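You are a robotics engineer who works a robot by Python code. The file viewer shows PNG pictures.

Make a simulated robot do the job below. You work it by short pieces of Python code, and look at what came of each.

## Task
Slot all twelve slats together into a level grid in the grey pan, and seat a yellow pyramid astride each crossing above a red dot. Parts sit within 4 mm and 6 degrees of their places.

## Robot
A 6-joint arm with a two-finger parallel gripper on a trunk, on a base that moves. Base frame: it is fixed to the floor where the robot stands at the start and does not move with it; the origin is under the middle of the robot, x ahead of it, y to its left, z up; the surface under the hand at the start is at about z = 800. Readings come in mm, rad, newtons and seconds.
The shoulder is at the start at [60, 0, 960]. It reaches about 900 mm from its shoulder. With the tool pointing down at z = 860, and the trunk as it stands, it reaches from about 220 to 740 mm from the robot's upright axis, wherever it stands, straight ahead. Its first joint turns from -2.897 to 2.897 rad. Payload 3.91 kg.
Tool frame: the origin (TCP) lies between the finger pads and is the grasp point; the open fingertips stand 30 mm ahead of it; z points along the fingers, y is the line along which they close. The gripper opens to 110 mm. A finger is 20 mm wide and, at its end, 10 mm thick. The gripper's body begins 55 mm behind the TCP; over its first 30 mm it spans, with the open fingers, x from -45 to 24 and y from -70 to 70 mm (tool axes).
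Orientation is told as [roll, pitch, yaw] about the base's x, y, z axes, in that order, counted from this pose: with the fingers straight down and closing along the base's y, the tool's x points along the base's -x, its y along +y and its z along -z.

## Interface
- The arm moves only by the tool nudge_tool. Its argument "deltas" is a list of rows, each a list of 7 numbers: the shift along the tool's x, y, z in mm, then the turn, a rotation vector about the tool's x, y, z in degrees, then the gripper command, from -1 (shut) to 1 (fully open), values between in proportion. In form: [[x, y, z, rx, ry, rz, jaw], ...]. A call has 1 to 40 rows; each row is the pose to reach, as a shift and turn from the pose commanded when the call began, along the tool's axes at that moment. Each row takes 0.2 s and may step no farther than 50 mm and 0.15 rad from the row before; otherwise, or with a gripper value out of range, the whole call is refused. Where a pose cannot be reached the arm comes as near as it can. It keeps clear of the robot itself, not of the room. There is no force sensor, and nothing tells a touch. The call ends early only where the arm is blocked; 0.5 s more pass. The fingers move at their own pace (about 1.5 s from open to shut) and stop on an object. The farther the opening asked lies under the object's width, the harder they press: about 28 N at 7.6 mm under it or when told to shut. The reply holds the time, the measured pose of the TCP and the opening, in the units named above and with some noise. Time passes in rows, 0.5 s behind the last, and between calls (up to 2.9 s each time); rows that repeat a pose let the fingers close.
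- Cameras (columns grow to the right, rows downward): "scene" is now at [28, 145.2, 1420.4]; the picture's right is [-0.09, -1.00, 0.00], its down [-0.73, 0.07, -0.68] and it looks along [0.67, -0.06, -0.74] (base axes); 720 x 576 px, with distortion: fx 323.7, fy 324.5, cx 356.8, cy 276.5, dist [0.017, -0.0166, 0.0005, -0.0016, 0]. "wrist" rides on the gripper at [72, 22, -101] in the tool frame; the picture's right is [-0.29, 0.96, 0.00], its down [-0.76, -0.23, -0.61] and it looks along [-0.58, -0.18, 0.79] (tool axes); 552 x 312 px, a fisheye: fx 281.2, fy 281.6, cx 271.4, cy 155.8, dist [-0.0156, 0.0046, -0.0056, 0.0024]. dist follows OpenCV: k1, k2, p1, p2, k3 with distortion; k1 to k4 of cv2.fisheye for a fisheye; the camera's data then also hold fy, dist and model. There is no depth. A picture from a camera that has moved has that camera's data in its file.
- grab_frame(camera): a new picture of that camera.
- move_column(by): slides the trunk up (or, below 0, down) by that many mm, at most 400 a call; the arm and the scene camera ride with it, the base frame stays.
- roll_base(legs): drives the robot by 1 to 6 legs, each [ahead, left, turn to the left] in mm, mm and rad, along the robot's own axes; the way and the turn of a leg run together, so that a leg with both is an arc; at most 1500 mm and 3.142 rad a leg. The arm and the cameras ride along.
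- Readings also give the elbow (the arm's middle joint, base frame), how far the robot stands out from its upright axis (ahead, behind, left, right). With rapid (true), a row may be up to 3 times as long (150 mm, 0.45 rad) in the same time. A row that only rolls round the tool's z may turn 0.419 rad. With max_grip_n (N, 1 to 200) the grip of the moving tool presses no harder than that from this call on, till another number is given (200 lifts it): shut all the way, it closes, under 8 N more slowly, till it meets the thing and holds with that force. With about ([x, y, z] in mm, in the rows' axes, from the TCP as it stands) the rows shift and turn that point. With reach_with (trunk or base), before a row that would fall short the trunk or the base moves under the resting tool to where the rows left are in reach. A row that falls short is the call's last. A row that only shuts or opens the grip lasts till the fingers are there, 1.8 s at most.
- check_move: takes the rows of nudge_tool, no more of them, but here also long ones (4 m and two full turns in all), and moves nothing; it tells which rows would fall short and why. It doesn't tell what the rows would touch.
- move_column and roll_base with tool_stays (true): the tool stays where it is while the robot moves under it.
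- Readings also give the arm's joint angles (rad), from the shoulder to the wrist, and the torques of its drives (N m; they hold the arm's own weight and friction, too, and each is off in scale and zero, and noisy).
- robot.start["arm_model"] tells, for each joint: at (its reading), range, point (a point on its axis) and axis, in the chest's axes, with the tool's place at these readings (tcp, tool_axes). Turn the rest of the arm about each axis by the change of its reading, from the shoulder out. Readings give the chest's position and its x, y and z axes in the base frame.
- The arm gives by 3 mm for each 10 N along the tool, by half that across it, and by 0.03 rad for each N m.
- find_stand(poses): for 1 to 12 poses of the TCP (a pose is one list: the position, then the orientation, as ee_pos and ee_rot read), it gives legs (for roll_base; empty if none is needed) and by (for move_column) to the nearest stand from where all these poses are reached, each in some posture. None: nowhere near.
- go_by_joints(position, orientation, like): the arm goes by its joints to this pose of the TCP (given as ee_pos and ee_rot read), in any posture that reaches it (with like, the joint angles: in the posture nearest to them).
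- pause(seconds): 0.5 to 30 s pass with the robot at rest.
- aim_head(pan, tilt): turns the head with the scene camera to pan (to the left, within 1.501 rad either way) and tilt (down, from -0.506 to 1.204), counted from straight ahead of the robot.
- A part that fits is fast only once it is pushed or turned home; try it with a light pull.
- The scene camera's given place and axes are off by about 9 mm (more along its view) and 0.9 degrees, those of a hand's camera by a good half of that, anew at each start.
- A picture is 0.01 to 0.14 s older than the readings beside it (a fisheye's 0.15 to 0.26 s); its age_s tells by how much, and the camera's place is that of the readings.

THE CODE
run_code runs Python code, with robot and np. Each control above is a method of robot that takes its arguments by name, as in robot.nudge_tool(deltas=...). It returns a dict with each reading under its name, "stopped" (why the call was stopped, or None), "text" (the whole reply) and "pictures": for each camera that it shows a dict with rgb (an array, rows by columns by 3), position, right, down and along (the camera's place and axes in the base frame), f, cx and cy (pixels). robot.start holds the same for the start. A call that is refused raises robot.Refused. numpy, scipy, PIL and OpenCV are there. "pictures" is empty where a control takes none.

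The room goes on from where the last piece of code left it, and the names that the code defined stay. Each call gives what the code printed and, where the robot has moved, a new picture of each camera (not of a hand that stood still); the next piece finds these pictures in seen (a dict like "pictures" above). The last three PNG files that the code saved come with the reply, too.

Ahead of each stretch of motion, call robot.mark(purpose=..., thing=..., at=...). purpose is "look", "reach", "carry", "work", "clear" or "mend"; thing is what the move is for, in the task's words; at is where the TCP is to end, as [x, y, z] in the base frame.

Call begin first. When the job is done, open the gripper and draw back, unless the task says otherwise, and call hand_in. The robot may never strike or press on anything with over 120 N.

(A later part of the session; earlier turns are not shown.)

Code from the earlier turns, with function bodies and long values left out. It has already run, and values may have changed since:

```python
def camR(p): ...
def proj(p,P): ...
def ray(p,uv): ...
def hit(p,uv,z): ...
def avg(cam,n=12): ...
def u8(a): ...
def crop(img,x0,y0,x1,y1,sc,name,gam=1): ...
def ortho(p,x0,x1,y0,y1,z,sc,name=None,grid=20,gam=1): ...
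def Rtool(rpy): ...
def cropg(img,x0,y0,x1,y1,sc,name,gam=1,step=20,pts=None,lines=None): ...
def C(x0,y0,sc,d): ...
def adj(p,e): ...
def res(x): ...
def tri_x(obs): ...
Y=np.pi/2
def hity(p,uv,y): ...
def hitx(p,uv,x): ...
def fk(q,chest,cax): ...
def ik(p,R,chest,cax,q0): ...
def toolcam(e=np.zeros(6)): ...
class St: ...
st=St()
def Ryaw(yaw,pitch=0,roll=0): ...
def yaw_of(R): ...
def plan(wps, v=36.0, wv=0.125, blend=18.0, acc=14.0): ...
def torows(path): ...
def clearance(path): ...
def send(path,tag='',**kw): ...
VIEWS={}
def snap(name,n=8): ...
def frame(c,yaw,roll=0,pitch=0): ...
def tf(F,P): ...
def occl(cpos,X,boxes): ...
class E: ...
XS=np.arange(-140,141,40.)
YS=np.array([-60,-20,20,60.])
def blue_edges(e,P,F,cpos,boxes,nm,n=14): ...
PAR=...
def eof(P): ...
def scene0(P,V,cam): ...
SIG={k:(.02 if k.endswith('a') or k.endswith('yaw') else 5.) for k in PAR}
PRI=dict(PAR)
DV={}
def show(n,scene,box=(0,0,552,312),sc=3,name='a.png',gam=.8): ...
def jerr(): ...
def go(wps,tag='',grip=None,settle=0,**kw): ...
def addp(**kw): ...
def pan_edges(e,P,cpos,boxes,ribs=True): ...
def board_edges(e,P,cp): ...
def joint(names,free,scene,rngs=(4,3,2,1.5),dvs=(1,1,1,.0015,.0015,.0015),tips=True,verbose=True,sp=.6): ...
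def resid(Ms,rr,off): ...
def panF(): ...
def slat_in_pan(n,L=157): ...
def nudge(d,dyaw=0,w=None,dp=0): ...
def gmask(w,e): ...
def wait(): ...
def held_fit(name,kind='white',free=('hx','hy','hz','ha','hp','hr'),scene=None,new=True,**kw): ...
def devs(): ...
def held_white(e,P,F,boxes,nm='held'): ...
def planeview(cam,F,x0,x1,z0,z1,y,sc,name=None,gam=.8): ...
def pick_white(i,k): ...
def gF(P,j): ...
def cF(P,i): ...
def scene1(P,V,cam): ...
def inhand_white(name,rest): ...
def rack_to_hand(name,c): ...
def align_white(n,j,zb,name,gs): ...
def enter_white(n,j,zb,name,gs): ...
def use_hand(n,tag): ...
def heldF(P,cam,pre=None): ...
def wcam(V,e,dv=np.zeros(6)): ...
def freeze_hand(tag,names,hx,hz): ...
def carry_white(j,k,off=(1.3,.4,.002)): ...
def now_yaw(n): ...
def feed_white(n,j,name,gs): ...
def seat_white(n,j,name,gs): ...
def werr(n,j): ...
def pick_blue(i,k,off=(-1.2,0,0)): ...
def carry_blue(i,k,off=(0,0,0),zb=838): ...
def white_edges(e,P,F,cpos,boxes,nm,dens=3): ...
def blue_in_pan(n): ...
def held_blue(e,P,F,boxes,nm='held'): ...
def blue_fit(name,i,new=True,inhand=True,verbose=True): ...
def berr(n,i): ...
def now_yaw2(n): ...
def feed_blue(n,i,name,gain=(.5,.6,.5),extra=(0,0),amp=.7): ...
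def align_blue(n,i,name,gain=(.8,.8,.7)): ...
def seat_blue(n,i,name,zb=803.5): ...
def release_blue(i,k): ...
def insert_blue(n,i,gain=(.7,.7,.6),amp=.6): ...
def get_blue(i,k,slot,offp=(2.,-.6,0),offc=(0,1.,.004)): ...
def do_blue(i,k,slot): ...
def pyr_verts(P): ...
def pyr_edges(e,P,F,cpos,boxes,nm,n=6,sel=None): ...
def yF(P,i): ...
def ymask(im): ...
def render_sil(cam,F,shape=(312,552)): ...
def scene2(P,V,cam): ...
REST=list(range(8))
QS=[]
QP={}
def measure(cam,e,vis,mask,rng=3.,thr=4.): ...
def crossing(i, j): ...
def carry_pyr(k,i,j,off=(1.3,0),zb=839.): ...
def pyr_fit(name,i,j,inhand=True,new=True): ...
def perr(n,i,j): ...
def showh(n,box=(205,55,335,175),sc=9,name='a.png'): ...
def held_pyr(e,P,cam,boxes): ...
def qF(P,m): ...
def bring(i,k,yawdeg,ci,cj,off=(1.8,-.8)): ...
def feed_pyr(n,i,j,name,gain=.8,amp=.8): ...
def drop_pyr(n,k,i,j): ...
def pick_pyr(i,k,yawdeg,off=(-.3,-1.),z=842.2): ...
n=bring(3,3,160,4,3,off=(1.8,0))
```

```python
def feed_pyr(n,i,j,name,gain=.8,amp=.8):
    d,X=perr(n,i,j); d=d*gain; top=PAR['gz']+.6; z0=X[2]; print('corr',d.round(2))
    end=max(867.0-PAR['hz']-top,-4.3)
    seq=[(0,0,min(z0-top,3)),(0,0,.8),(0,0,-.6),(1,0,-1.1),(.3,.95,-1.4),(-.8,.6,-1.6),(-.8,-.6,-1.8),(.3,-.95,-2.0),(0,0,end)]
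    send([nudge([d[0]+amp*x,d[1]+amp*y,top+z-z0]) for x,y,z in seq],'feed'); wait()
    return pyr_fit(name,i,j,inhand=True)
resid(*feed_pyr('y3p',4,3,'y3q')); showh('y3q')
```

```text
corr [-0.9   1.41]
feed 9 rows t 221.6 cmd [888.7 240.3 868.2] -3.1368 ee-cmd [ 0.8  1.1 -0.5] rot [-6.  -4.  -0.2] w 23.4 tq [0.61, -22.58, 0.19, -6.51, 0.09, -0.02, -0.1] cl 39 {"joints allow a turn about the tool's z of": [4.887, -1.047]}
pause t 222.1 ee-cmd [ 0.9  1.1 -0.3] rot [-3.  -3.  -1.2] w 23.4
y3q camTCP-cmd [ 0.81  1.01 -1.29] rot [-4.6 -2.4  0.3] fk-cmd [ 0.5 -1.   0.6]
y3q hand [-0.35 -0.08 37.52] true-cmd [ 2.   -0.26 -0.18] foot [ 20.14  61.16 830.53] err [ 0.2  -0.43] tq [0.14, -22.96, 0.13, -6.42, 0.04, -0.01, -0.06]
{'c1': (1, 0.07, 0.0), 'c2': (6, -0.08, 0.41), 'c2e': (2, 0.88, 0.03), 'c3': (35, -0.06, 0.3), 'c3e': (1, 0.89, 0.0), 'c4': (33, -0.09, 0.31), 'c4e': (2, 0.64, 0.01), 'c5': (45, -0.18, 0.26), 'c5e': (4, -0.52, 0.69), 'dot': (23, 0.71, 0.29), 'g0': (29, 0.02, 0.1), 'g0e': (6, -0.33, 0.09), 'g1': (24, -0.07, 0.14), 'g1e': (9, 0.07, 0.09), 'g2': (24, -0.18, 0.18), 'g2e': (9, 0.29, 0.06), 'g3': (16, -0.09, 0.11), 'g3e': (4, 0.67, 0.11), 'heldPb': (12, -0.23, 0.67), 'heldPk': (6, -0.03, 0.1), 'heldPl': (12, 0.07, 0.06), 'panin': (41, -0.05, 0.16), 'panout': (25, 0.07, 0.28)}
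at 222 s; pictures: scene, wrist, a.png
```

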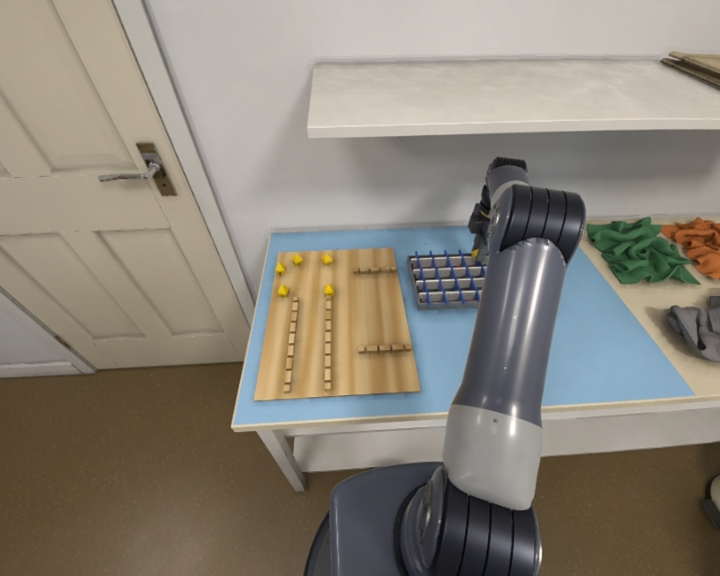

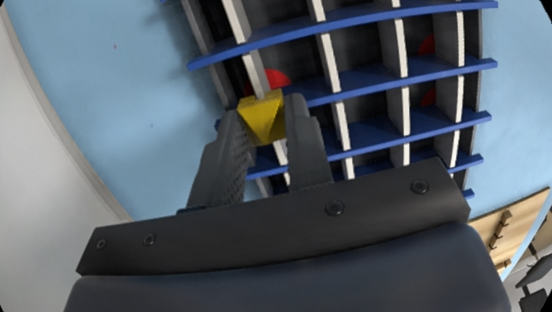

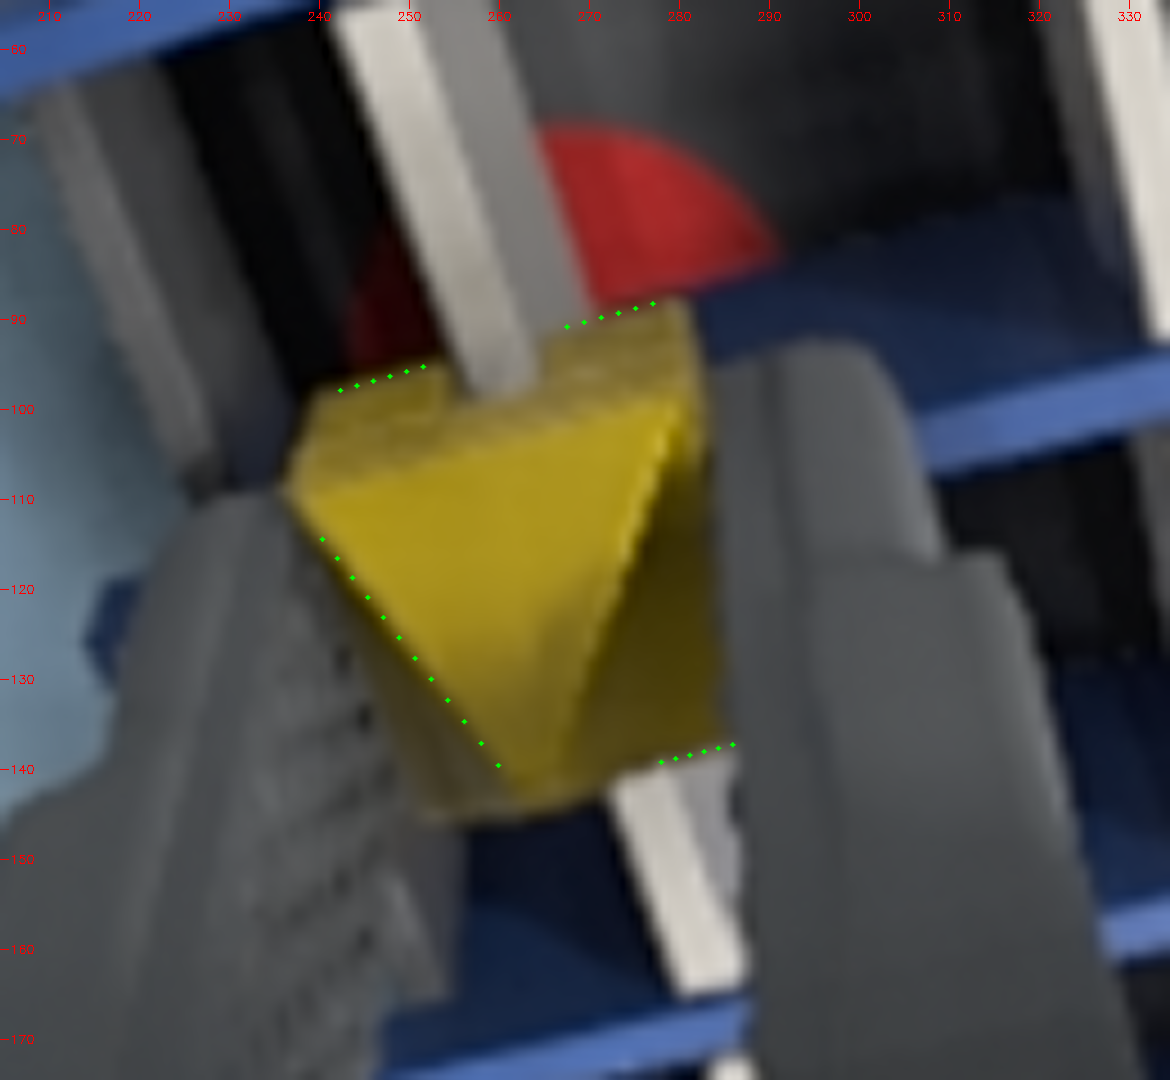

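```python
def drop_pyr(n,k,i,j):
    d,X=perr(n,i,j); cam=wcam(VIEWS[n],eof(PAR),DV[n]); dz=min(866.6-cam['pt'][2],0)
    if dz<-1.2 and X[2]>831.8: send([nudge([*(d*.5),dz])],'seat')
    robot.mark(purpose="clear",thing=f"yellow pyramid {k}",at=[*st.p[:2].round(1),888])
    send([nudge([0,0,0],w=31.)],'release')
    QP[k]=(i,j); c=crossing(i,j)-np.array([XS[i],YS[j]])*PAR['pitch']/40; addp(**{f'q{k}x':(c[0],.6),f'q{k}y':(c[1],.6),f'q{k}z':(0,3),f'q{k}a':(0,.05)}); QS.append(k)
def cycle(i,k,yawdeg,ci,cj,off=(2.3,-.8)):
    n=bring(i,k,yawdeg,ci,cj,off); d,X=perr(n,ci,cj)
    assert np.abs(d).max()<3.5 and 34<PAR['hz']<39.5
    resid(*feed_pyr(n,ci,cj,f'y{i}q')); showh(f'y{i}q')
drop_pyr('y3q',3,4,3)
cycle(4,4,93,4,0)
```

```text
release 1 rows t 222.7 cmd [888.7 240.3 868.2] -3.1368 ee-cmd [ 0.9  1.2 -0.1] rot [-5.  -3.  -1.2] w 31.6 tq [0.24, -22.35, 0.17, -6.32, 0.04, 0.0, -0.06] cl 43 {"joints allow a turn about the tool's z of": [4.887, -1.047]}
to y4 19 rows t 227.5 cmd [490.5 160.1 842.2] 1.6251 ee-cmd [-0.2  0.4 -0.4] rot [-2.9 -2.2 -3.1] w 23.4 tq [0.23, -19.24, 0.16, -5.5, 0.06, 0.04, -0.06] cl 22 {"joints allow a turn about the tool's z of": [2.618, -3.316]}
y4g camTCP-cmd [-0.19  1.29  0.83] rot [-2.6 -1.  -2.2] fk-cmd [ 0.  -0.7  0.1]
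y4g 78 med|r| 0.17 dv [-0.9 -3.3 -0.6 -0.1  0.   2.4] true-cmd [-1.04 -2.    0.21] [-2.7 -1.   0.1] sd [0.15 0.13 0.13 1.62 1.   1.21]
foot in hand [-1.07 -0.76 38.69] width 23.4
carry 17 rows t 232.0 cmd [890.2 119.8 877.8] -3.1368 ee-cmd [ 0.1 -1.2 -0.6] rot [-1.  -3.  -1.2] w 23.4 tq [0.01, -17.38, 0.22, -5.81, -0.04, 0.07, -0.04] cl 36 {"joints allow a turn about the tool's z of": [4.887, -0.873]}
pause t 232.5 ee-cmd [ 0.1 -1.2 -0.7] rot [-1.  -3.  -1.2] w 23.4
y4p camTCP-cmd [ 0.26  1.   -0.38] rot [ 1.2 -2.9 -1.5] fk-cmd [ 0.4 -0.8 -0.3]
y4p hand [-0.63 -0.16 37.58] true-cmd [ 2.35 -0.38  0.11] foot [ 21.17 -59.23 840.32] err [-0.65 -0.61] tq [0.21, -17.65, 0.15, -5.57, 0.04, 0.01, -0.06]
{'c3': (23, -0.01, 0.14), 'c4': (25, -0.1, 0.42), 'c5': (48, -0.23, 0.35), 'c5e': (2, -0.07, 0.05), 'c6': (30, -0.01, 0.53), 'c7': (2, 0.25, 0.35), 'dot': (30, 0.48, 0.63), 'g0': (15, -0.1, 0.13), 'g0e': (3, -0.74, 0.02), 'g1': (20, -0.05, 0.13), 'g1e': (9, -0.36, 0.25), 'g2': (36, 0.02, 0.15), 'g2e': (12, 0.05, 0.37), 'g3': (40, 0.07, 0.13), 'g3e': (9, 0.16, 0.44), 'heldPb': (12, 0.06, 0.12), 'heldPk': (6, -0.05, 0.12), 'heldPl': (12, 0.26, 0.06), 'panin': (31, 0.04, 0.2), 'panout': (26, -0.35, 0.14), 'q1': (16, -0.24, 0.56), 'q1b': (3, 0.65, 0.06), 'q3': (18, 0.13, 0.58), 'q3b': (7, 0.25, 0.72)}
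corr [-0.52 -0.49]
feed 9 rows t 234.6 cmd [889.6 119.3 868.1] -3.1368 ee-cmd [ 1.6 -0.5  0.3] rot [-1.  -3.  -1.2] w 23.4 tq [-0.05, -17.59, 0.19, -5.72, 0.01, 0.0, -0.03] cl 58 {"joints allow a turn about the tool's z of": [4.887, -0.873]}
pause t 235.1 ee-cmd [ 1.5 -0.5  0.4] rot [-1.  -3.  -1.2] w 23.4
y4q camTCP-cmd [-0.1   0.55 -1.35] rot [ 1.6 -2.4 -0.4] fk-cmd [-0.9 -1.7  0.2]
y4q hand [-0.76 -0.12 37.42] true-cmd [ 1.85 -1.16  0.33] foot [ 20.01 -60.51 831.03] err [0.47 0.6 ] tq [0.27, -17.88, 0.11, -5.47, 0.04, 0.02, -0.07]
{'c3': (24, 0.01, 0.31), 'c4': (24, -0.12, 0.38), 'c4e': (1, 0.67, 0.0), 'c5': (47, -0.22, 0.27), 'c5e': (2, -0.17, 0.11), 'c6': (30, -0.09, 0.54), 'c7': (2, 0.42, 0.51), 'dot': (28, 0.53, 0.69), 'g0': (16, -0.17, 0.15), 'g0e': (5, -0.67, 0.34), 'g1': (20, -0.03, 0.13), 'g1e': (9, -0.35, 0.24), 'g2': (37, 0.0, 0.14), 'g2e': (12, -0.05, 0.4), 'g3': (37, 0.05, 0.14), 'g3e': (9, 0.13, 0.4), 'heldPb': (12, 0.05, 0.15), 'heldPk': (6, -0.1, 0.08), 'heldPl': (12, 0.15, 0.1), 'panin': (31, 0.08, 0.16), 'panout': (24, -0.32, 0.09), 'q1': (6, -0.49, 0.78), 'q1b': (3, 0.72, 0.16), 'q3': (18, 0.28, 0.52), 'q3b': (6, 0.39, 0.65)}
at 235 s; pictures: scene, wrist, a.png
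```

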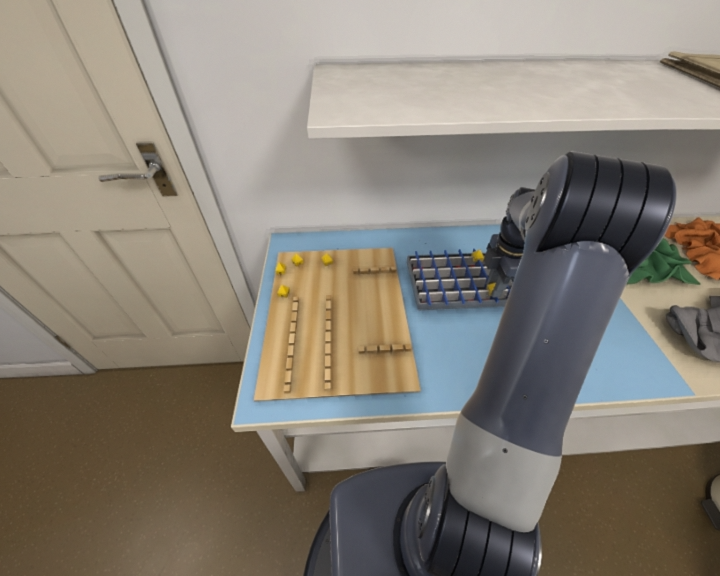

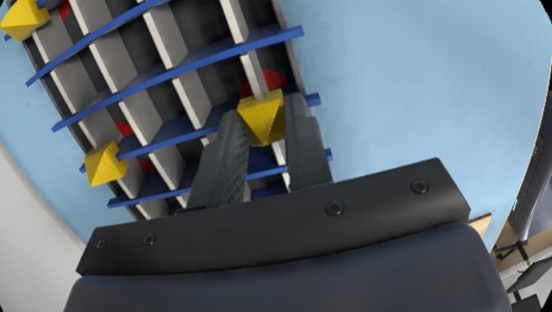

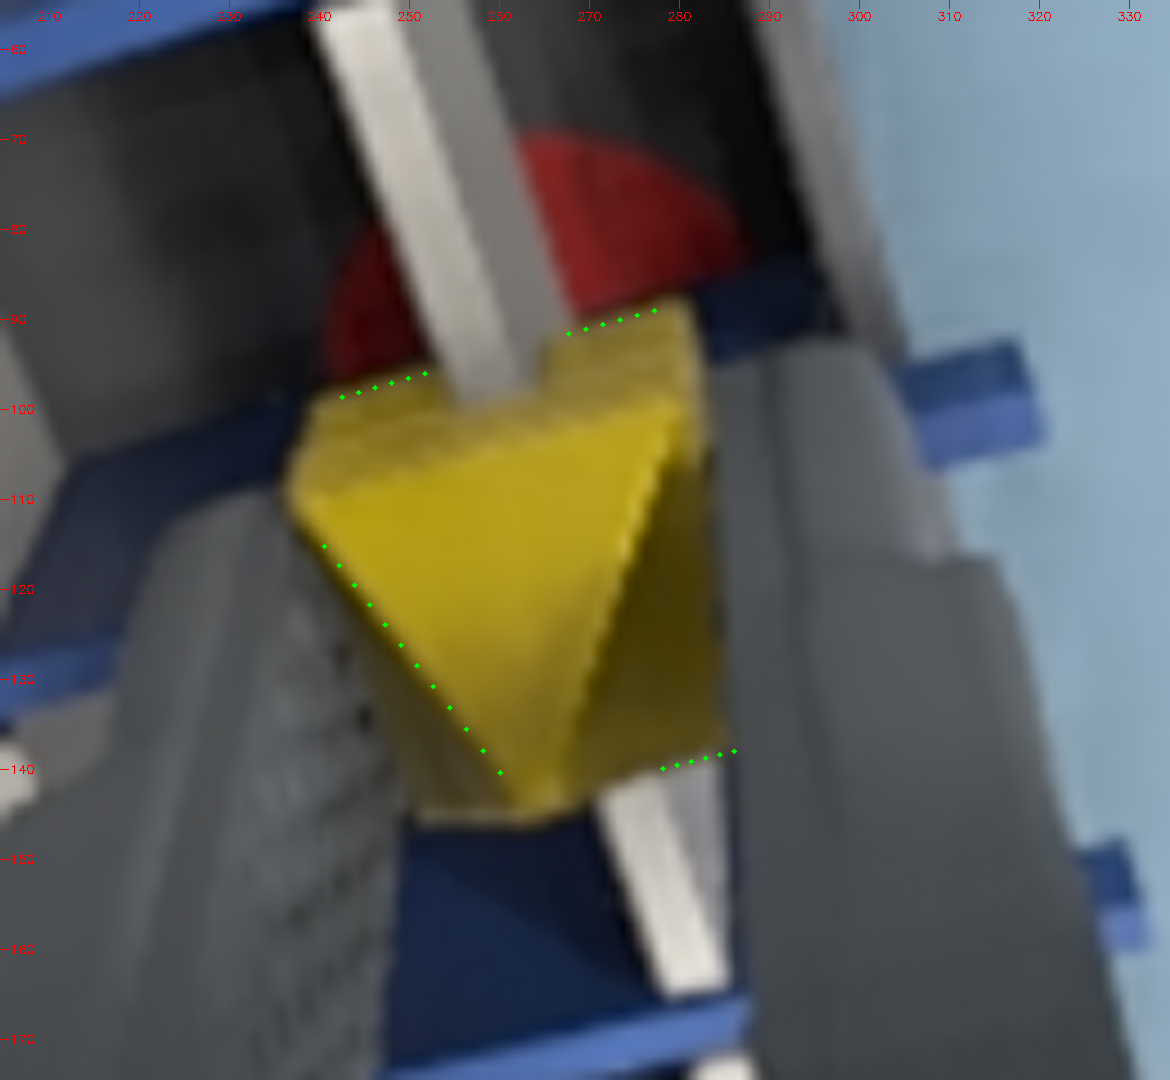

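```python
drop_pyr('y4q',4,4,0)
cycle(2,5,203,3,3,off=(2.2,-.6))
```

```text
release 1 rows t 235.9 cmd [889.6 119.3 868.1] -3.1368 ee-cmd [ 1.6 -0.8 -0.2] rot [-3.  -3.  -1.2] w 31.6 tq [0.24, -17.67, 0.15, -5.47, 0.04, 0.01, -0.06] cl 62 {"joints allow a turn about the tool's z of": [4.887, -0.873]}
to y2 17 rows t 240.4 cmd [484.9 272.9 842.2] -2.7444 ee-cmd [ 1.4  0.5 -0.7] rot [-4.1 -0.6 -0.6] w 23.4 tq [0.5, -23.98, 0.17, -6.1, 0.03, -0.04, -0.1] cl 21 {"joints allow a turn about the tool's z of": [4.538, -1.222]}
y2g camTCP-cmd [ 0.06  1.   -0.46] rot [-6.5 -0.1  0.4] fk-cmd [ 0.9 -0.4  1.3]
y2g 30 med|r| 0.11 dv [ 0.3 -1.9 -0.2 -0.1  0.1  0.4] true-cmd [ 0.37 -0.9  -0.62] [-6.6  0.   0.8] sd [0.31 0.15 0.41 1.32 1.9  2.19]
foot in hand [-0.56 -0.4  37.85] width 23.4
carry 15 rows t 243.8 cmd [848.8 239.4 877. ] -3.1368 ee-cmd [ 1.1 -0.5  0.7] rot [-5.  -3.  -3.2] w 23.4 tq [0.11, -21.71, 0.13, -5.98, -0.01, -0.07, -0.06] cl 21 {"joints allow a turn about the tool's z of": [4.887, -1.047]}
pause t 244.3 ee-cmd [ 1.  -0.5  0.8] rot [-5.  -3.  -3.2] w 23.4
y2p camTCP-cmd [1.35 0.39 0.1 ] rot [-3.3 -1.1 -2.1] fk-cmd [-0.1 -2.2 -0.2]
y2p hand [-0.3  -0.09 37.17] true-cmd [ 2.04 -1.47 -0.51] foot [-19.76  59.28 839.27] err [-0.21  0.82] tq [0.21, -22.17, 0.15, -6.35, 0.03, 0.04, -0.06]
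{'c0e': (2, 0.09, 0.08), 'c1': (6, 0.09, 0.58), 'c2': (36, -0.0, 0.4), 'c3': (34, -0.14, 0.37), 'c3e': (2, 0.52, 0.02), 'c4': (29, -0.16, 0.14), 'dot': (33, 0.38, 0.47), 'g0': (27, 0.03, 0.09), 'g0e': (6, -0.44, 0.04), 'g1': (26, -0.04, 0.12), 'g1e': (9, -0.06, 0.05), 'g2': (25, -0.13, 0.12), 'g2e': (9, 0.34, 0.13), 'g3': (11, -0.12, 0.14), 'g3e': (2, 0.41, 0.05), 'heldPb': (12, 0.03, 0.09), 'heldPk': (6, 0.0, 0.08), 'heldPl': (12, 0.05, 0.07), 'panin': (37, -0.06, 0.38), 'panout': (27, -0.01, 0.39), 'q3': (14, 0.06, 0.88), 'q3b': (6, 0.19, 1.02), 'q4': (17, 0.55, 0.53), 'q4b': (2, 0.17, 0.04)}
corr [-0.17  0.66]
feed 9 rows t 246.3 cmd [848.6 240.  868.3] -3.1368 ee-cmd [ 1.6  0.2 -0.3] rot [-5.  -3.  -3.2] w 23.4 tq [-0.17, -22.1, 0.21, -6.59, -0.01, -0.08, -0.02] cl 33 {"joints allow a turn about the tool's z of": [4.887, -1.047]}
pause t 246.8 ee-cmd [ 1.5  0.2 -0.2] rot [-5.  -3.  -3.2] w 23.4
y2q camTCP-cmd [0.79 0.99 0.09] rot [-3.1 -0.1 -1.2] fk-cmd [ 0.8 -0.5  0.9]
y2q hand [-0.37 -0.08 37.16] true-cmd [2.33 0.01 0.15] foot [-19.75  61.46 831.32] err [-0.07 -0.53] tq [0.13, -22.47, 0.2, -6.27, 0.05, -0.03, -0.06]
{'c0': (1, 0.16, 0.0), 'c0e': (1, 0.2, 0.0), 'c1': (8, 0.03, 0.53), 'c2': (36, 0.0, 0.38), 'c2e': (1, 0.63, 0.0), 'c3': (33, -0.11, 0.32), 'c4': (31, -0.19, 0.24), 'c4e': (2, 0.08, 0.03), 'dot': (33, 0.2, 0.37), 'g0': (28, 0.01, 0.09), 'g0e': (6, -0.38, 0.02), 'g1': (24, -0.1, 0.11), 'g1e': (9, 0.04, 0.08), 'g2': (25, -0.15, 0.11), 'g2e': (9, 0.41, 0.1), 'g3': (12, -0.09, 0.22), 'g3e': (1, 0.62, 0.0), 'heldPb': (12, -0.2, 0.34), 'heldPk': (6, -0.3, 0.09), 'heldPl': (12, 0.05, 0.07), 'panin': (36, -0.05, 0.37), 'panout': (26, 0.14, 0.17), 'q3': (15, 0.72, 1.15), 'q3b': (4, 0.91, 0.1), 'q4': (17, 0.76, 0.57), 'q4b': (2, 0.06, 0.11)}
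at 247 s; pictures: scene, wrist, a.png
```

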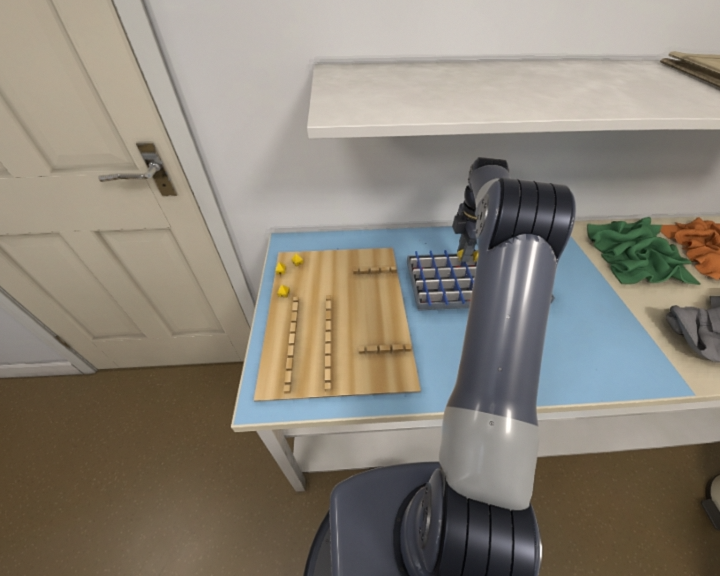

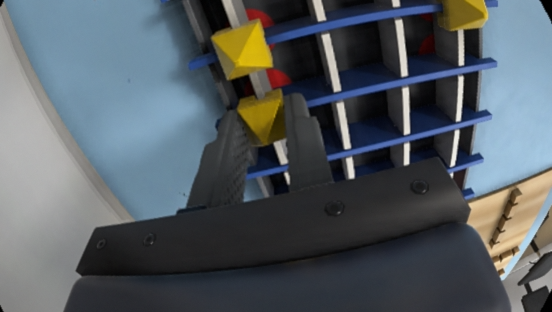

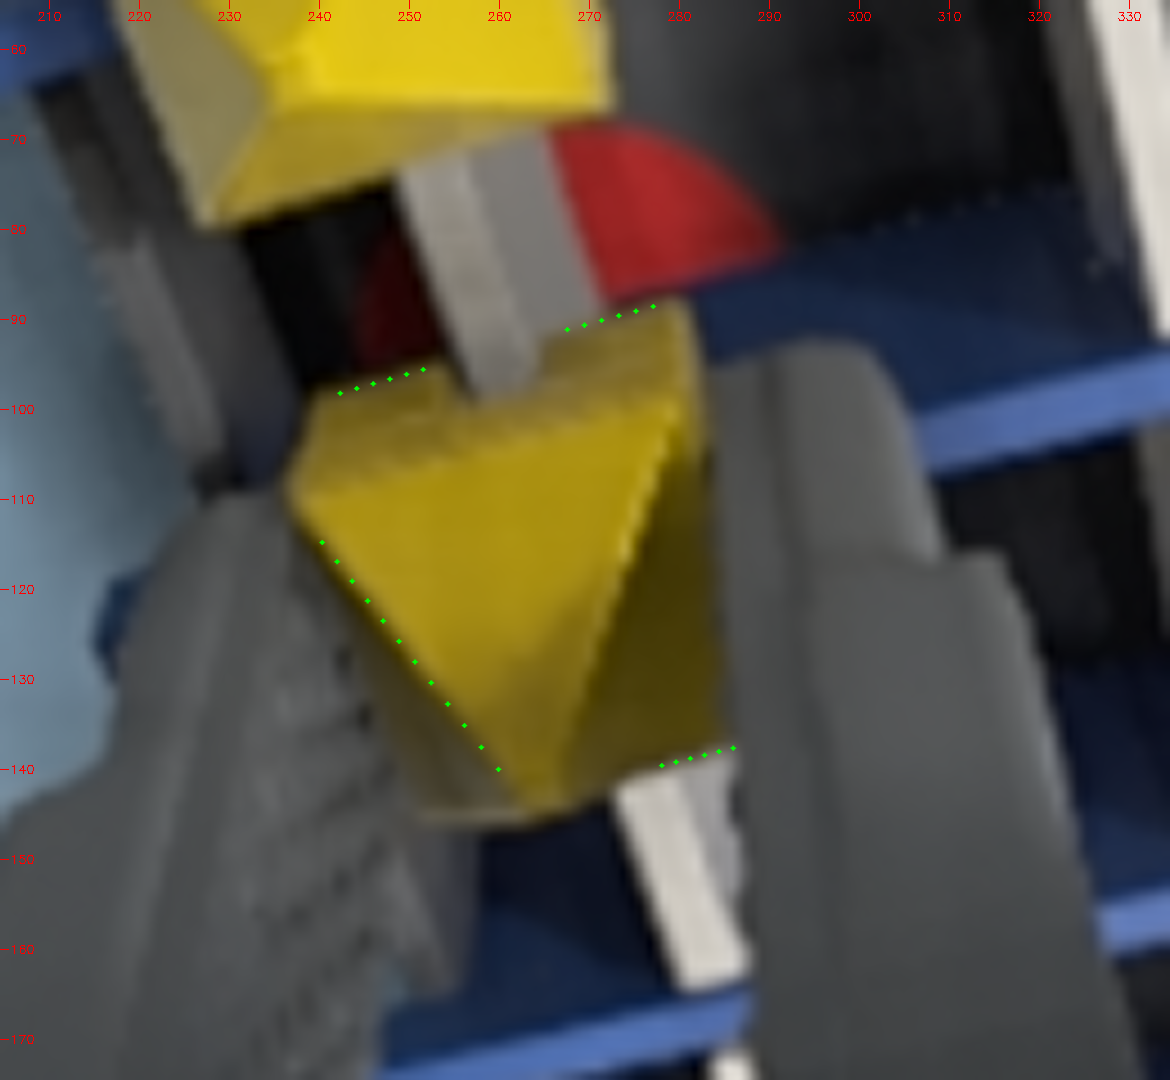

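```python
drop_pyr('y2q',5,3,3)
cycle(7,6,170,3,0,off=(2.2,-.8))
```

```text
release 1 rows t 247.4 cmd [848.6 240.  868.3] -3.1368 ee-cmd [ 1.4  0.3 -0. ] rot [-5.  -3.  -3.2] w 31.3 tq [0.33, -21.68, 0.21, -6.16, 0.03, 0.0, -0.07] cl 37 {"joints allow a turn about the tool's z of": [4.887, -1.047]}
to y7 18 rows t 251.7 cmd [376.5 163.9 842.2] 2.9637 ee-cmd [ 0.2 -0.3 -2. ] rot [-0.2 -1.  -0.7] w 23.3 tq [0.03, -20.86, 0.12, -6.07, -0.02, 0.11, -0.02] cl 20 {"joints allow a turn about the tool's z of": [3.84, -2.094]}
y7g camTCP-cmd [-1.74 -0.57 -0.2 ] rot [-3.6  0.3  1.1] fk-cmd [-1.  -2.3  0.1]
y7g 85 med|r| 0.32 dv [ 1.1 -2.6 -0.6  1.9 -0.3  3.5] true-cmd [-0.63 -3.13 -0.81] [-1.7 -0.1  4.6] sd [0.23 0.35 0.37 1.75 1.67 1.51]
foot in hand [-0.05 -2.22 37.66] width 23.3
carry 17 rows t 255.5 cmd [849.2 119.7 876.8] -3.1368 ee-cmd [ 1.6 -0.3  1.3] rot [ 0.  -3.  -3.2] w 23.3 tq [0.56, -17.16, 0.23, -5.17, 0.09, -0.07, -0.09] cl 39 {"joints allow a turn about the tool's z of": [4.887, -1.047]}
pause t 256.0 ee-cmd [ 1.5 -0.4  1.5] rot [ 0.  -3.  -3.2] w 23.3
y7p camTCP-cmd [ 0.03 -0.22  0.04] rot [-2.5 -3.4 -3. ] fk-cmd [-0.5 -1.2  1.7]
y7p hand [ 0.83 -0.14 36.76] true-cmd [ 2.2  -1.29  1.59] foot [-18.52 -60.12 841.6 ] err [-0.94  0.53] tq [0.12, -17.31, 0.12, -5.46, 0.03, 0.05, -0.06]
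{'c2': (23, -0.02, 0.13), 'c3': (23, -0.16, 0.25), 'c3e': (2, 0.66, 0.04), 'c4': (32, -0.19, 0.48), 'c4e': (2, 0.34, 0.04), 'c5': (29, -0.02, 0.5), 'c6': (11, -0.24, 0.57), 'dot': (40, 0.5, 0.63), 'g0': (11, -0.12, 0.13), 'g0e': (2, -0.09, 0.02), 'g1': (20, -0.05, 0.11), 'g1e': (9, -0.26, 0.34), 'g2': (36, -0.01, 0.12), 'g2e': (12, 0.08, 0.45), 'g3': (38, 0.09, 0.13), 'g3e': (9, -0.66, 0.45), 'heldPb': (12, 0.05, 0.15), 'heldPk': (6, -0.12, 0.12), 'heldPl': (12, 0.18, 0.09), 'panin': (34, 0.04, 0.26), 'panout': (26, -0.4, 0.08), 'q3': (22, -0.45, 0.69), 'q3b': (6, 0.64, 0.63), 'q4': (15, -0.42, 0.96), 'q4b': (6, -0.07, 0.99), 'q5': (18, -0.11, 0.34), 'q5b': (7, 0.58, 0.75)}
corr [-0.75  0.42]
feed 9 rows t 258.0 cmd [848.4 120.2 865.8] -3.1368 ee-cmd [ 0.8 -1.8  1.1] rot [ 0.  -3.  -5.2] w 23.3 tq [-0.46, -15.56, 0.18, -5.22, 0.08, -0.2, -0.03] cl 57 {"joints allow a turn about the tool's z of": [4.887, -1.047]}
pause t 258.5 ee-cmd [ 0.7 -1.7  1.1] rot [ 2.  -3.  -5.2] w 23.3
y7q camTCP-cmd [1.15 0.5  1.49] rot [-0.5 -3.9 -3.7] fk-cmd [ 0.5 -1.9  1.6]
y7q hand [ 0.71 -0.12 36.62] true-cmd [ 2.65 -1.76  1.95] foot [-18.91 -60.18 831.14] err [-0.55  0.56] tq [-0.02, -16.18, 0.21, -4.97, 0.11, -0.1, -0.07]
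{'c2': (24, 0.01, 0.27), 'c3': (23, -0.15, 0.35), 'c4': (32, -0.2, 0.28), 'c4e': (2, 0.11, 0.19), 'c5': (31, 0.05, 0.58), 'c6': (12, -0.27, 0.41), 'dot': (35, 0.43, 0.61), 'g0': (14, -0.11, 0.22), 'g0e': (2, -0.58, 0.07), 'g1': (20, -0.05, 0.14), 'g1e': (9, -0.36, 0.24), 'g2': (37, 0.03, 0.13), 'g2e': (12, -0.0, 0.39), 'g3': (34, 0.05, 0.14), 'g3e': (9, -0.57, 0.42), 'heldPb': (12, -0.16, 0.49), 'heldPk': (6, -0.16, 0.11), 'heldPl': (12, 0.1, 0.09), 'panin': (29, 0.04, 0.23), 'panout': (22, -0.4, 0.09), 'q3': (23, -0.42, 0.63), 'q3b': (6, 0.67, 0.63), 'q4': (14, -0.25, 1.0), 'q4b': (5, -0.88, 0.94), 'q5': (18, 0.02, 0.39), 'q5b': (6, 0.23, 0.38)}
at 259 s; pictures: scene, wrist, a.png
```

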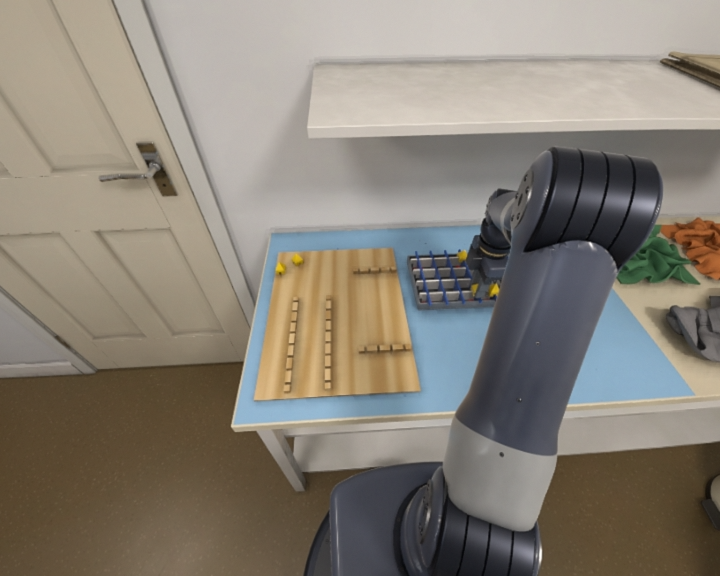

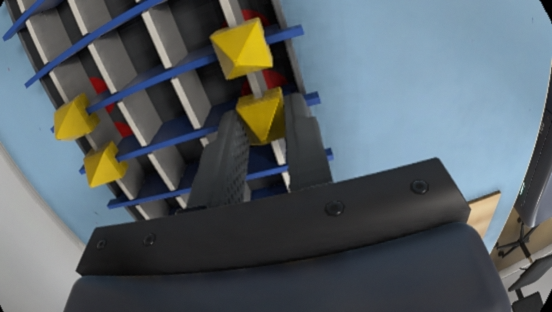

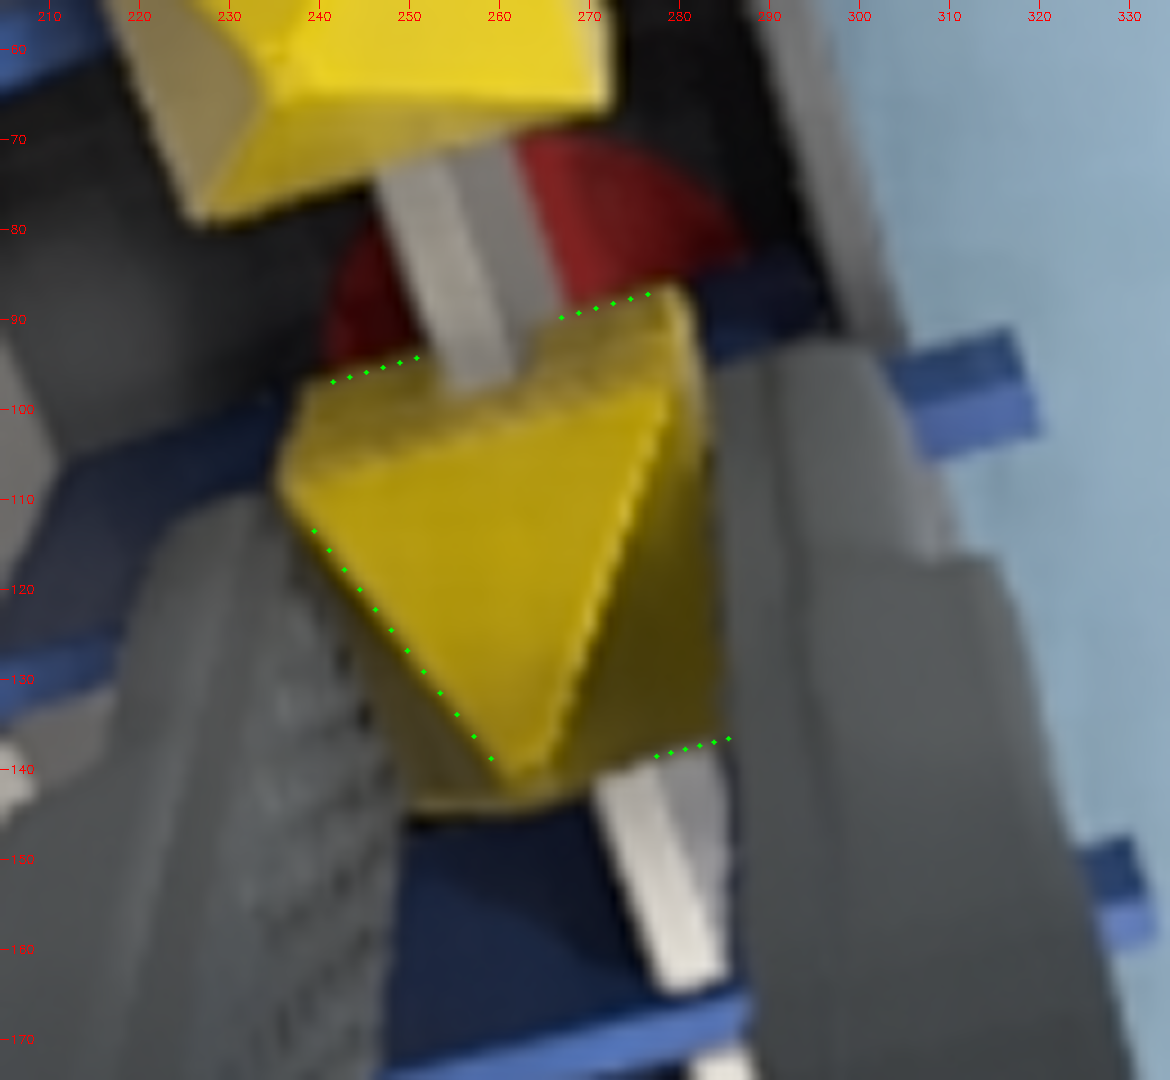

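```python
drop_pyr('y7q',6,3,0)
pick_pyr.__defaults__=((-.3,-1.8),842.2)
cycle(5,7,214,0,3,off=(2.2,-.9))
```

```text
release 1 rows t 259.1 cmd [848.4 120.2 865.8] -3.1368 ee-cmd [ 1.7  0.3 -0.1] rot [ 2.  -3.  -5.2] w 31.4 tq [0.19, -16.27, 0.16, -4.88, 0.06, -0.05, -0.07] cl 62 {"joints allow a turn about the tool's z of": [4.887, -1.047]}
to y5 18 rows t 263.4 cmd [402.5 276.9 842.2] -2.5536 ee-cmd [ 1.8 -0.7 -2.5] rot [-4.4 -7.8  0.6] w 23.5 tq [0.2, -24.82, 0.11, -6.58, 0.04, 0.02, -0.05] cl 23 {"joints allow a turn about the tool's z of": [4.712, -1.222]}
y5g camTCP-cmd [ 0.54 -0.38 -1.61] rot [-6.1 -4.8 -1.8] fk-cmd [ 0.8 -2.1 -0.5]
y5g 44 med|r| 0.16 dv [-0.7 -1.6 -0.5 -1.8  0.2  3. ] true-cmd [-0.19 -1.96 -2.16] [-7.9 -4.6  1.2] sd [0.28 0.11 0.38 1.33 1.92 1.56]
foot in hand [ 0.02 -0.52 36.32] width 23.5
carry 14 rows t 266.6 cmd [728.7 239.6 875.4] -3.1368 ee-cmd [ 1.5 -0.1 -2.3] rot [ 2.   1.  -3.2] w 23.5 tq [-0.17, -21.29, 0.1, -6.13, 0.03, -0.02, -0.04] cl 20 {"joints allow a turn about the tool's z of": [4.538, -1.222]}
pause t 267.1 ee-cmd [ 1.3  0.1 -1.9] rot [ 2.   1.  -3.2] w 23.5
y5p camTCP-cmd [ 0.12 -0.39 -1.9 ] rot [ 1.3  1.2 -2.5] fk-cmd [ 0.3 -1.7 -0.8]
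y5p hand [-0.12 -0.02 36.23] true-cmd [ 2.61 -1.76 -1.5 ] foot [-139.18   59.89  837.69] err [-0.53  0.88] tq [0.23, -20.89, 0.13, -6.14, 0.03, 0.01, -0.06]
{'c0': (33, -0.05, 0.28), 'c0e': (2, -0.01, 0.0), 'c1': (42, -0.16, 0.31), 'c1e': (1, 0.69, 0.0), 'dot': (17, 0.49, 0.42), 'g0': (14, -0.02, 0.12), 'g0e': (6, -0.61, 0.16), 'g1': (14, -0.04, 0.15), 'g1e': (9, 0.04, 0.2), 'g2': (16, -0.16, 0.15), 'g2e': (9, 0.44, 0.11), 'g3': (15, -0.13, 0.14), 'g3e': (3, 0.46, 0.04), 'heldPb': (12, -0.04, 0.1), 'heldPk': (6, -0.12, 0.2), 'heldPl': (12, -0.11, 0.15), 'panin': (31, 0.19, 0.38), 'panout': (28, -0.14, 0.6)}
corr [-0.43  0.71]
feed 9 rows t 269.2 cmd [728.3 240.3 868.5] -3.1368 ee-cmd [ 1.8 -0.3 -0.3] rot [ 2.   1.  -3.2] w 23.5 tq [-0.18, -20.76, 0.18, -6.36, -0.02, 0.0, -0.02] cl 25 {"joints allow a turn about the tool's z of": [4.538, -1.222]}
pause t 269.7 ee-cmd [ 1.7 -0.3 -0.3] rot [ 2.   1.  -3.2] w 23.5
y5q camTCP-cmd [ 0.36  1.1  -0.55] rot [ 1.1  1.8 -1.4] fk-cmd [ 0.9 -1.1  0.7]
y5q hand [-0.32 -0.03 36.34] true-cmd [ 2.49 -0.93 -0.08] foot [-139.93   61.43  832.07] err [ 0.08 -0.42] tq [0.26, -21.07, 0.16, -6.06, 0.05, 0.01, -0.07]
{'c0': (32, -0.07, 0.29), 'c0e': (1, -0.31, 0.0), 'c1': (42, -0.17, 0.33), 'c1e': (1, 0.44, 0.0), 'dot': (18, 0.16, 0.35), 'g0': (14, -0.03, 0.09), 'g0e': (6, -0.48, 0.13), 'g1': (14, -0.14, 0.08), 'g1e': (9, 0.03, 0.11), 'g2': (16, -0.14, 0.14), 'g2e': (9, 0.54, 0.13), 'g3': (15, -0.08, 0.11), 'g3e': (3, 0.88, 0.04), 'heldPb': (12, -0.17, 0.28), 'heldPk': (6, -0.35, 0.26), 'heldPl': (12, -0.08, 0.15), 'panin': (31, 0.22, 0.44), 'panout': (27, -0.13, 0.47)}
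at 270 s; pictures: scene, wrist, a.png
```

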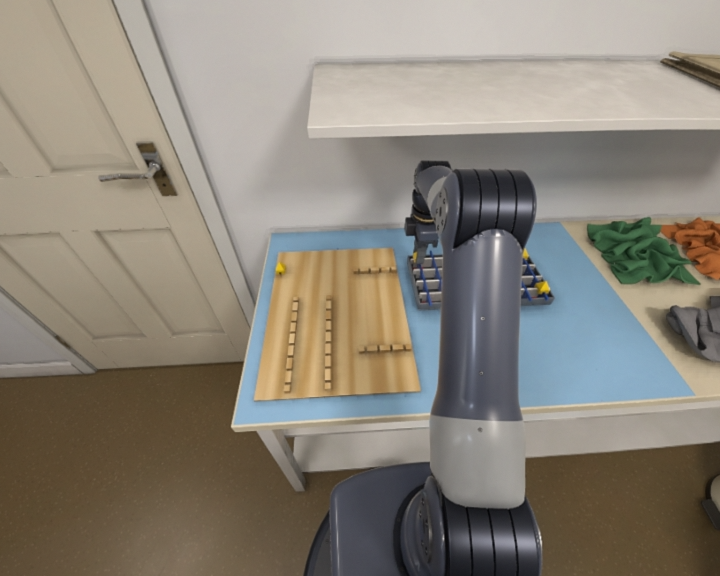

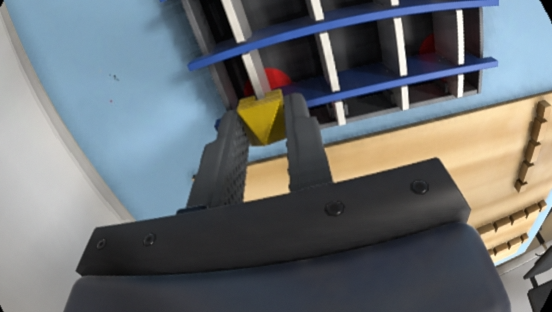

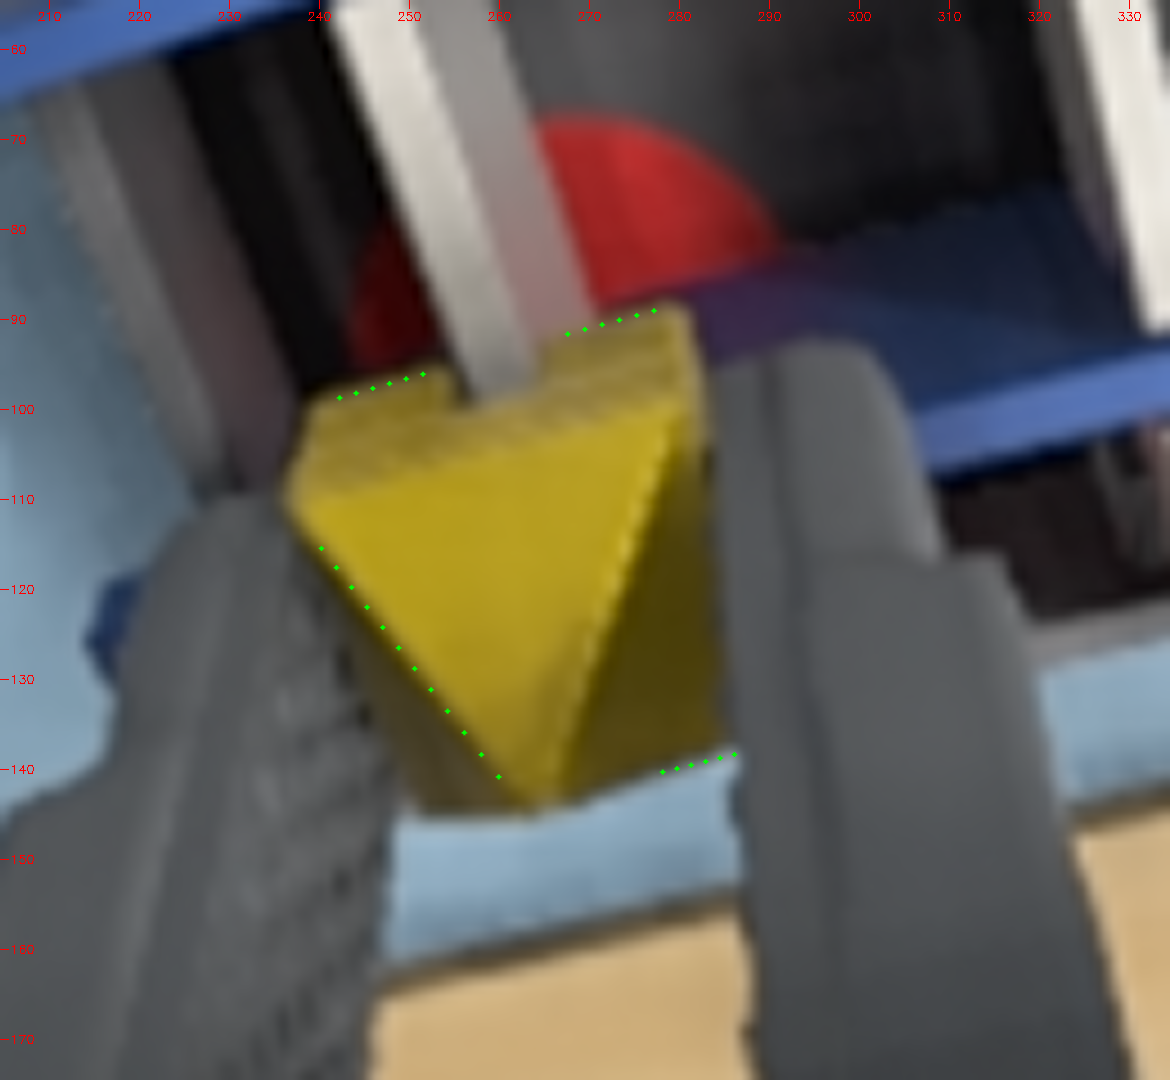

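```python
drop_pyr('y5q',7,0,3)
cycle(6,8,177,0,0,off=(2.3,-1.2))
```

```text
seat 1 rows t 270.3 cmd [728.3 240.1 866.7] -3.1368 ee-cmd [ 0.6 -0.6  0.4] rot [ 2.   1.  -3.2] w 23.5 tq [-0.05, -20.41, 0.08, -6.11, 0.01, 0.03, -0.01] cl 29 {"joints allow a turn about the tool's z of": [4.538, -1.222]}
release 1 rows t 270.8 cmd [728.3 240.1 866.7] -3.1368 ee-cmd [3.1 0.2 0.6] rot [-0.   1.  -3.2] w 31.4 tq [0.46, -19.57, 0.18, -5.38, 0.01, 0.08, -0.07] cl 29 {"joints allow a turn about the tool's z of": [4.538, -1.222]}
to y6 16 rows t 274.6 cmd [359.6 245.7 842.2] 3.0955 ee-cmd [-2.6  0.2 -0.6] rot [ 1.  -1.  -3.5] w 23.5 tq [0.2, -24.54, 0.07, -6.43, 0.05, 0.03, -0.07] cl 18 {"joints allow a turn about the tool's z of": [4.014, -1.92]}
y6g camTCP-cmd [-1.23  1.    0.35] rot [-0.3  2.2 -2.9] fk-cmd [-0.8 -1.   0.6]
y6g 39 med|r| 0.12 dv [-1.4 -2.8 -1.3  0.5 -0.1  5.2] true-cmd [-2.65 -1.82 -0.97] [0.2 2.  2.3] sd [0.26 0.23 0.41 1.87 1.91 1.62]
foot in hand [ 2.42 -0.12 37.5 ] width 23.5
carry 15 rows t 278.0 cmd [726.5 120.  876.6] -3.1368 ee-cmd [ 0.7  1.1 -0.1] rot [-1.  -2.  -1.2] w 23.5 tq [0.04, -16.26, 0.1, -4.98, 0.0, -0.08, -0.04] cl 28 {"joints allow a turn about the tool's z of": [4.712, -1.222]}
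pause t 278.5 ee-cmd [0.6 1.1 0.2] rot [-1.  -2.  -1.2] w 23.5
y6p camTCP-cmd [-0.59  0.85 -0.47] rot [ 0.6 -2.4 -2.3] fk-cmd [-0.8 -0.6  0.3]
y6p hand [ 2.59 -0.1  36.98] true-cmd [ 1.47 -0.91  0.52] foot [-140.22  -58.84  840.15] err [ 0.79 -0.63] tq [0.23, -15.89, 0.15, -5.3, 0.05, 0.02, -0.06]
{'c0': (24, -0.09, 0.33), 'c0e': (1, 0.28, 0.0), 'c1': (47, -0.17, 0.29), 'c1e': (2, 0.03, 0.16), 'c2': (27, -0.16, 0.55), 'c3': (1, -0.83, 0.0), 'dot': (22, 0.06, 0.44), 'g0': (14, -0.11, 0.13), 'g0e': (3, -1.05, 0.04), 'g1': (22, -0.02, 0.13), 'g1e': (9, -0.45, 0.27), 'g2': (29, 0.01, 0.09), 'g2e': (12, 0.06, 0.42), 'g3': (28, 0.08, 0.12), 'g3e': (9, 0.13, 0.41), 'heldPb': (12, -0.08, 0.11), 'heldPk': (6, -0.38, 0.31), 'heldPl': (12, 0.09, 0.07), 'panin': (34, 0.07, 0.35), 'panout': (27, -0.38, 0.54), 'q5': (8, -0.54, 0.71), 'q5b': (5, -0.72, 0.89), 'q7': (24, 0.21, 0.37), 'q7b': (7, 0.29, 0.73)}
corr [ 0.63 -0.5 ]
feed 9 rows t 280.5 cmd [727.1 119.5 867.1] -3.1368 ee-cmd [ 0.6 -0.5  0.1] rot [-1.  -2.  -1.2] w 23.5 tq [0.07, -16.06, 0.19, -4.75, 0.02, -0.08, -0.05] cl 55 {"joints allow a turn about the tool's z of": [4.712, -1.222]}
pause t 281.0 ee-cmd [ 0.7 -0.5  0.1] rot [-1.  -2.  -1.2] w 23.5
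y6q camTCP-cmd [ 0.27 -0.06  0.14] rot [-1.7 -0.2 -2.5] fk-cmd [-0.3 -2.3  0.4]
y6q hand [ 2.47 -0.06 36.88] true-cmd [ 2.2  -2.17  0.96] foot [-139.08  -60.69  831.17] err [-0.38  1.06] tq [0.27, -15.59, 0.19, -5.16, 0.04, 0.03, -0.06]
{'c0': (24, -0.09, 0.25), 'c0e': (1, 0.72, 0.0), 'c1': (48, -0.2, 0.39), 'c1e': (2, 0.08, 0.14), 'c2': (27, -0.12, 0.5), 'c3': (2, -0.5, 0.14), 'dot': (21, 0.03, 0.36), 'g0': (14, -0.14, 0.11), 'g0e': (3, -1.44, 0.03), 'g1': (21, -0.07, 0.11), 'g1e': (9, -0.39, 0.25), 'g2': (30, 0.0, 0.1), 'g2e': (12, 0.11, 0.48), 'g3': (28, 0.06, 0.1), 'g3e': (9, 0.21, 0.53), 'heldPb': (12, 0.08, 0.22), 'heldPk': (4, 0.94, 0.36), 'heldPl': (12, 0.04, 0.09), 'panin': (33, 0.12, 0.26), 'panout': (25, -0.29, 0.45), 'q5': (6, -0.67, 0.45), 'q5b': (5, 0.84, 1.02), 'q7': (18, 0.34, 0.54), 'q7b': (6, 0.12, 0.67)}
at 281 s; pictures: scene, wrist, a.png
```

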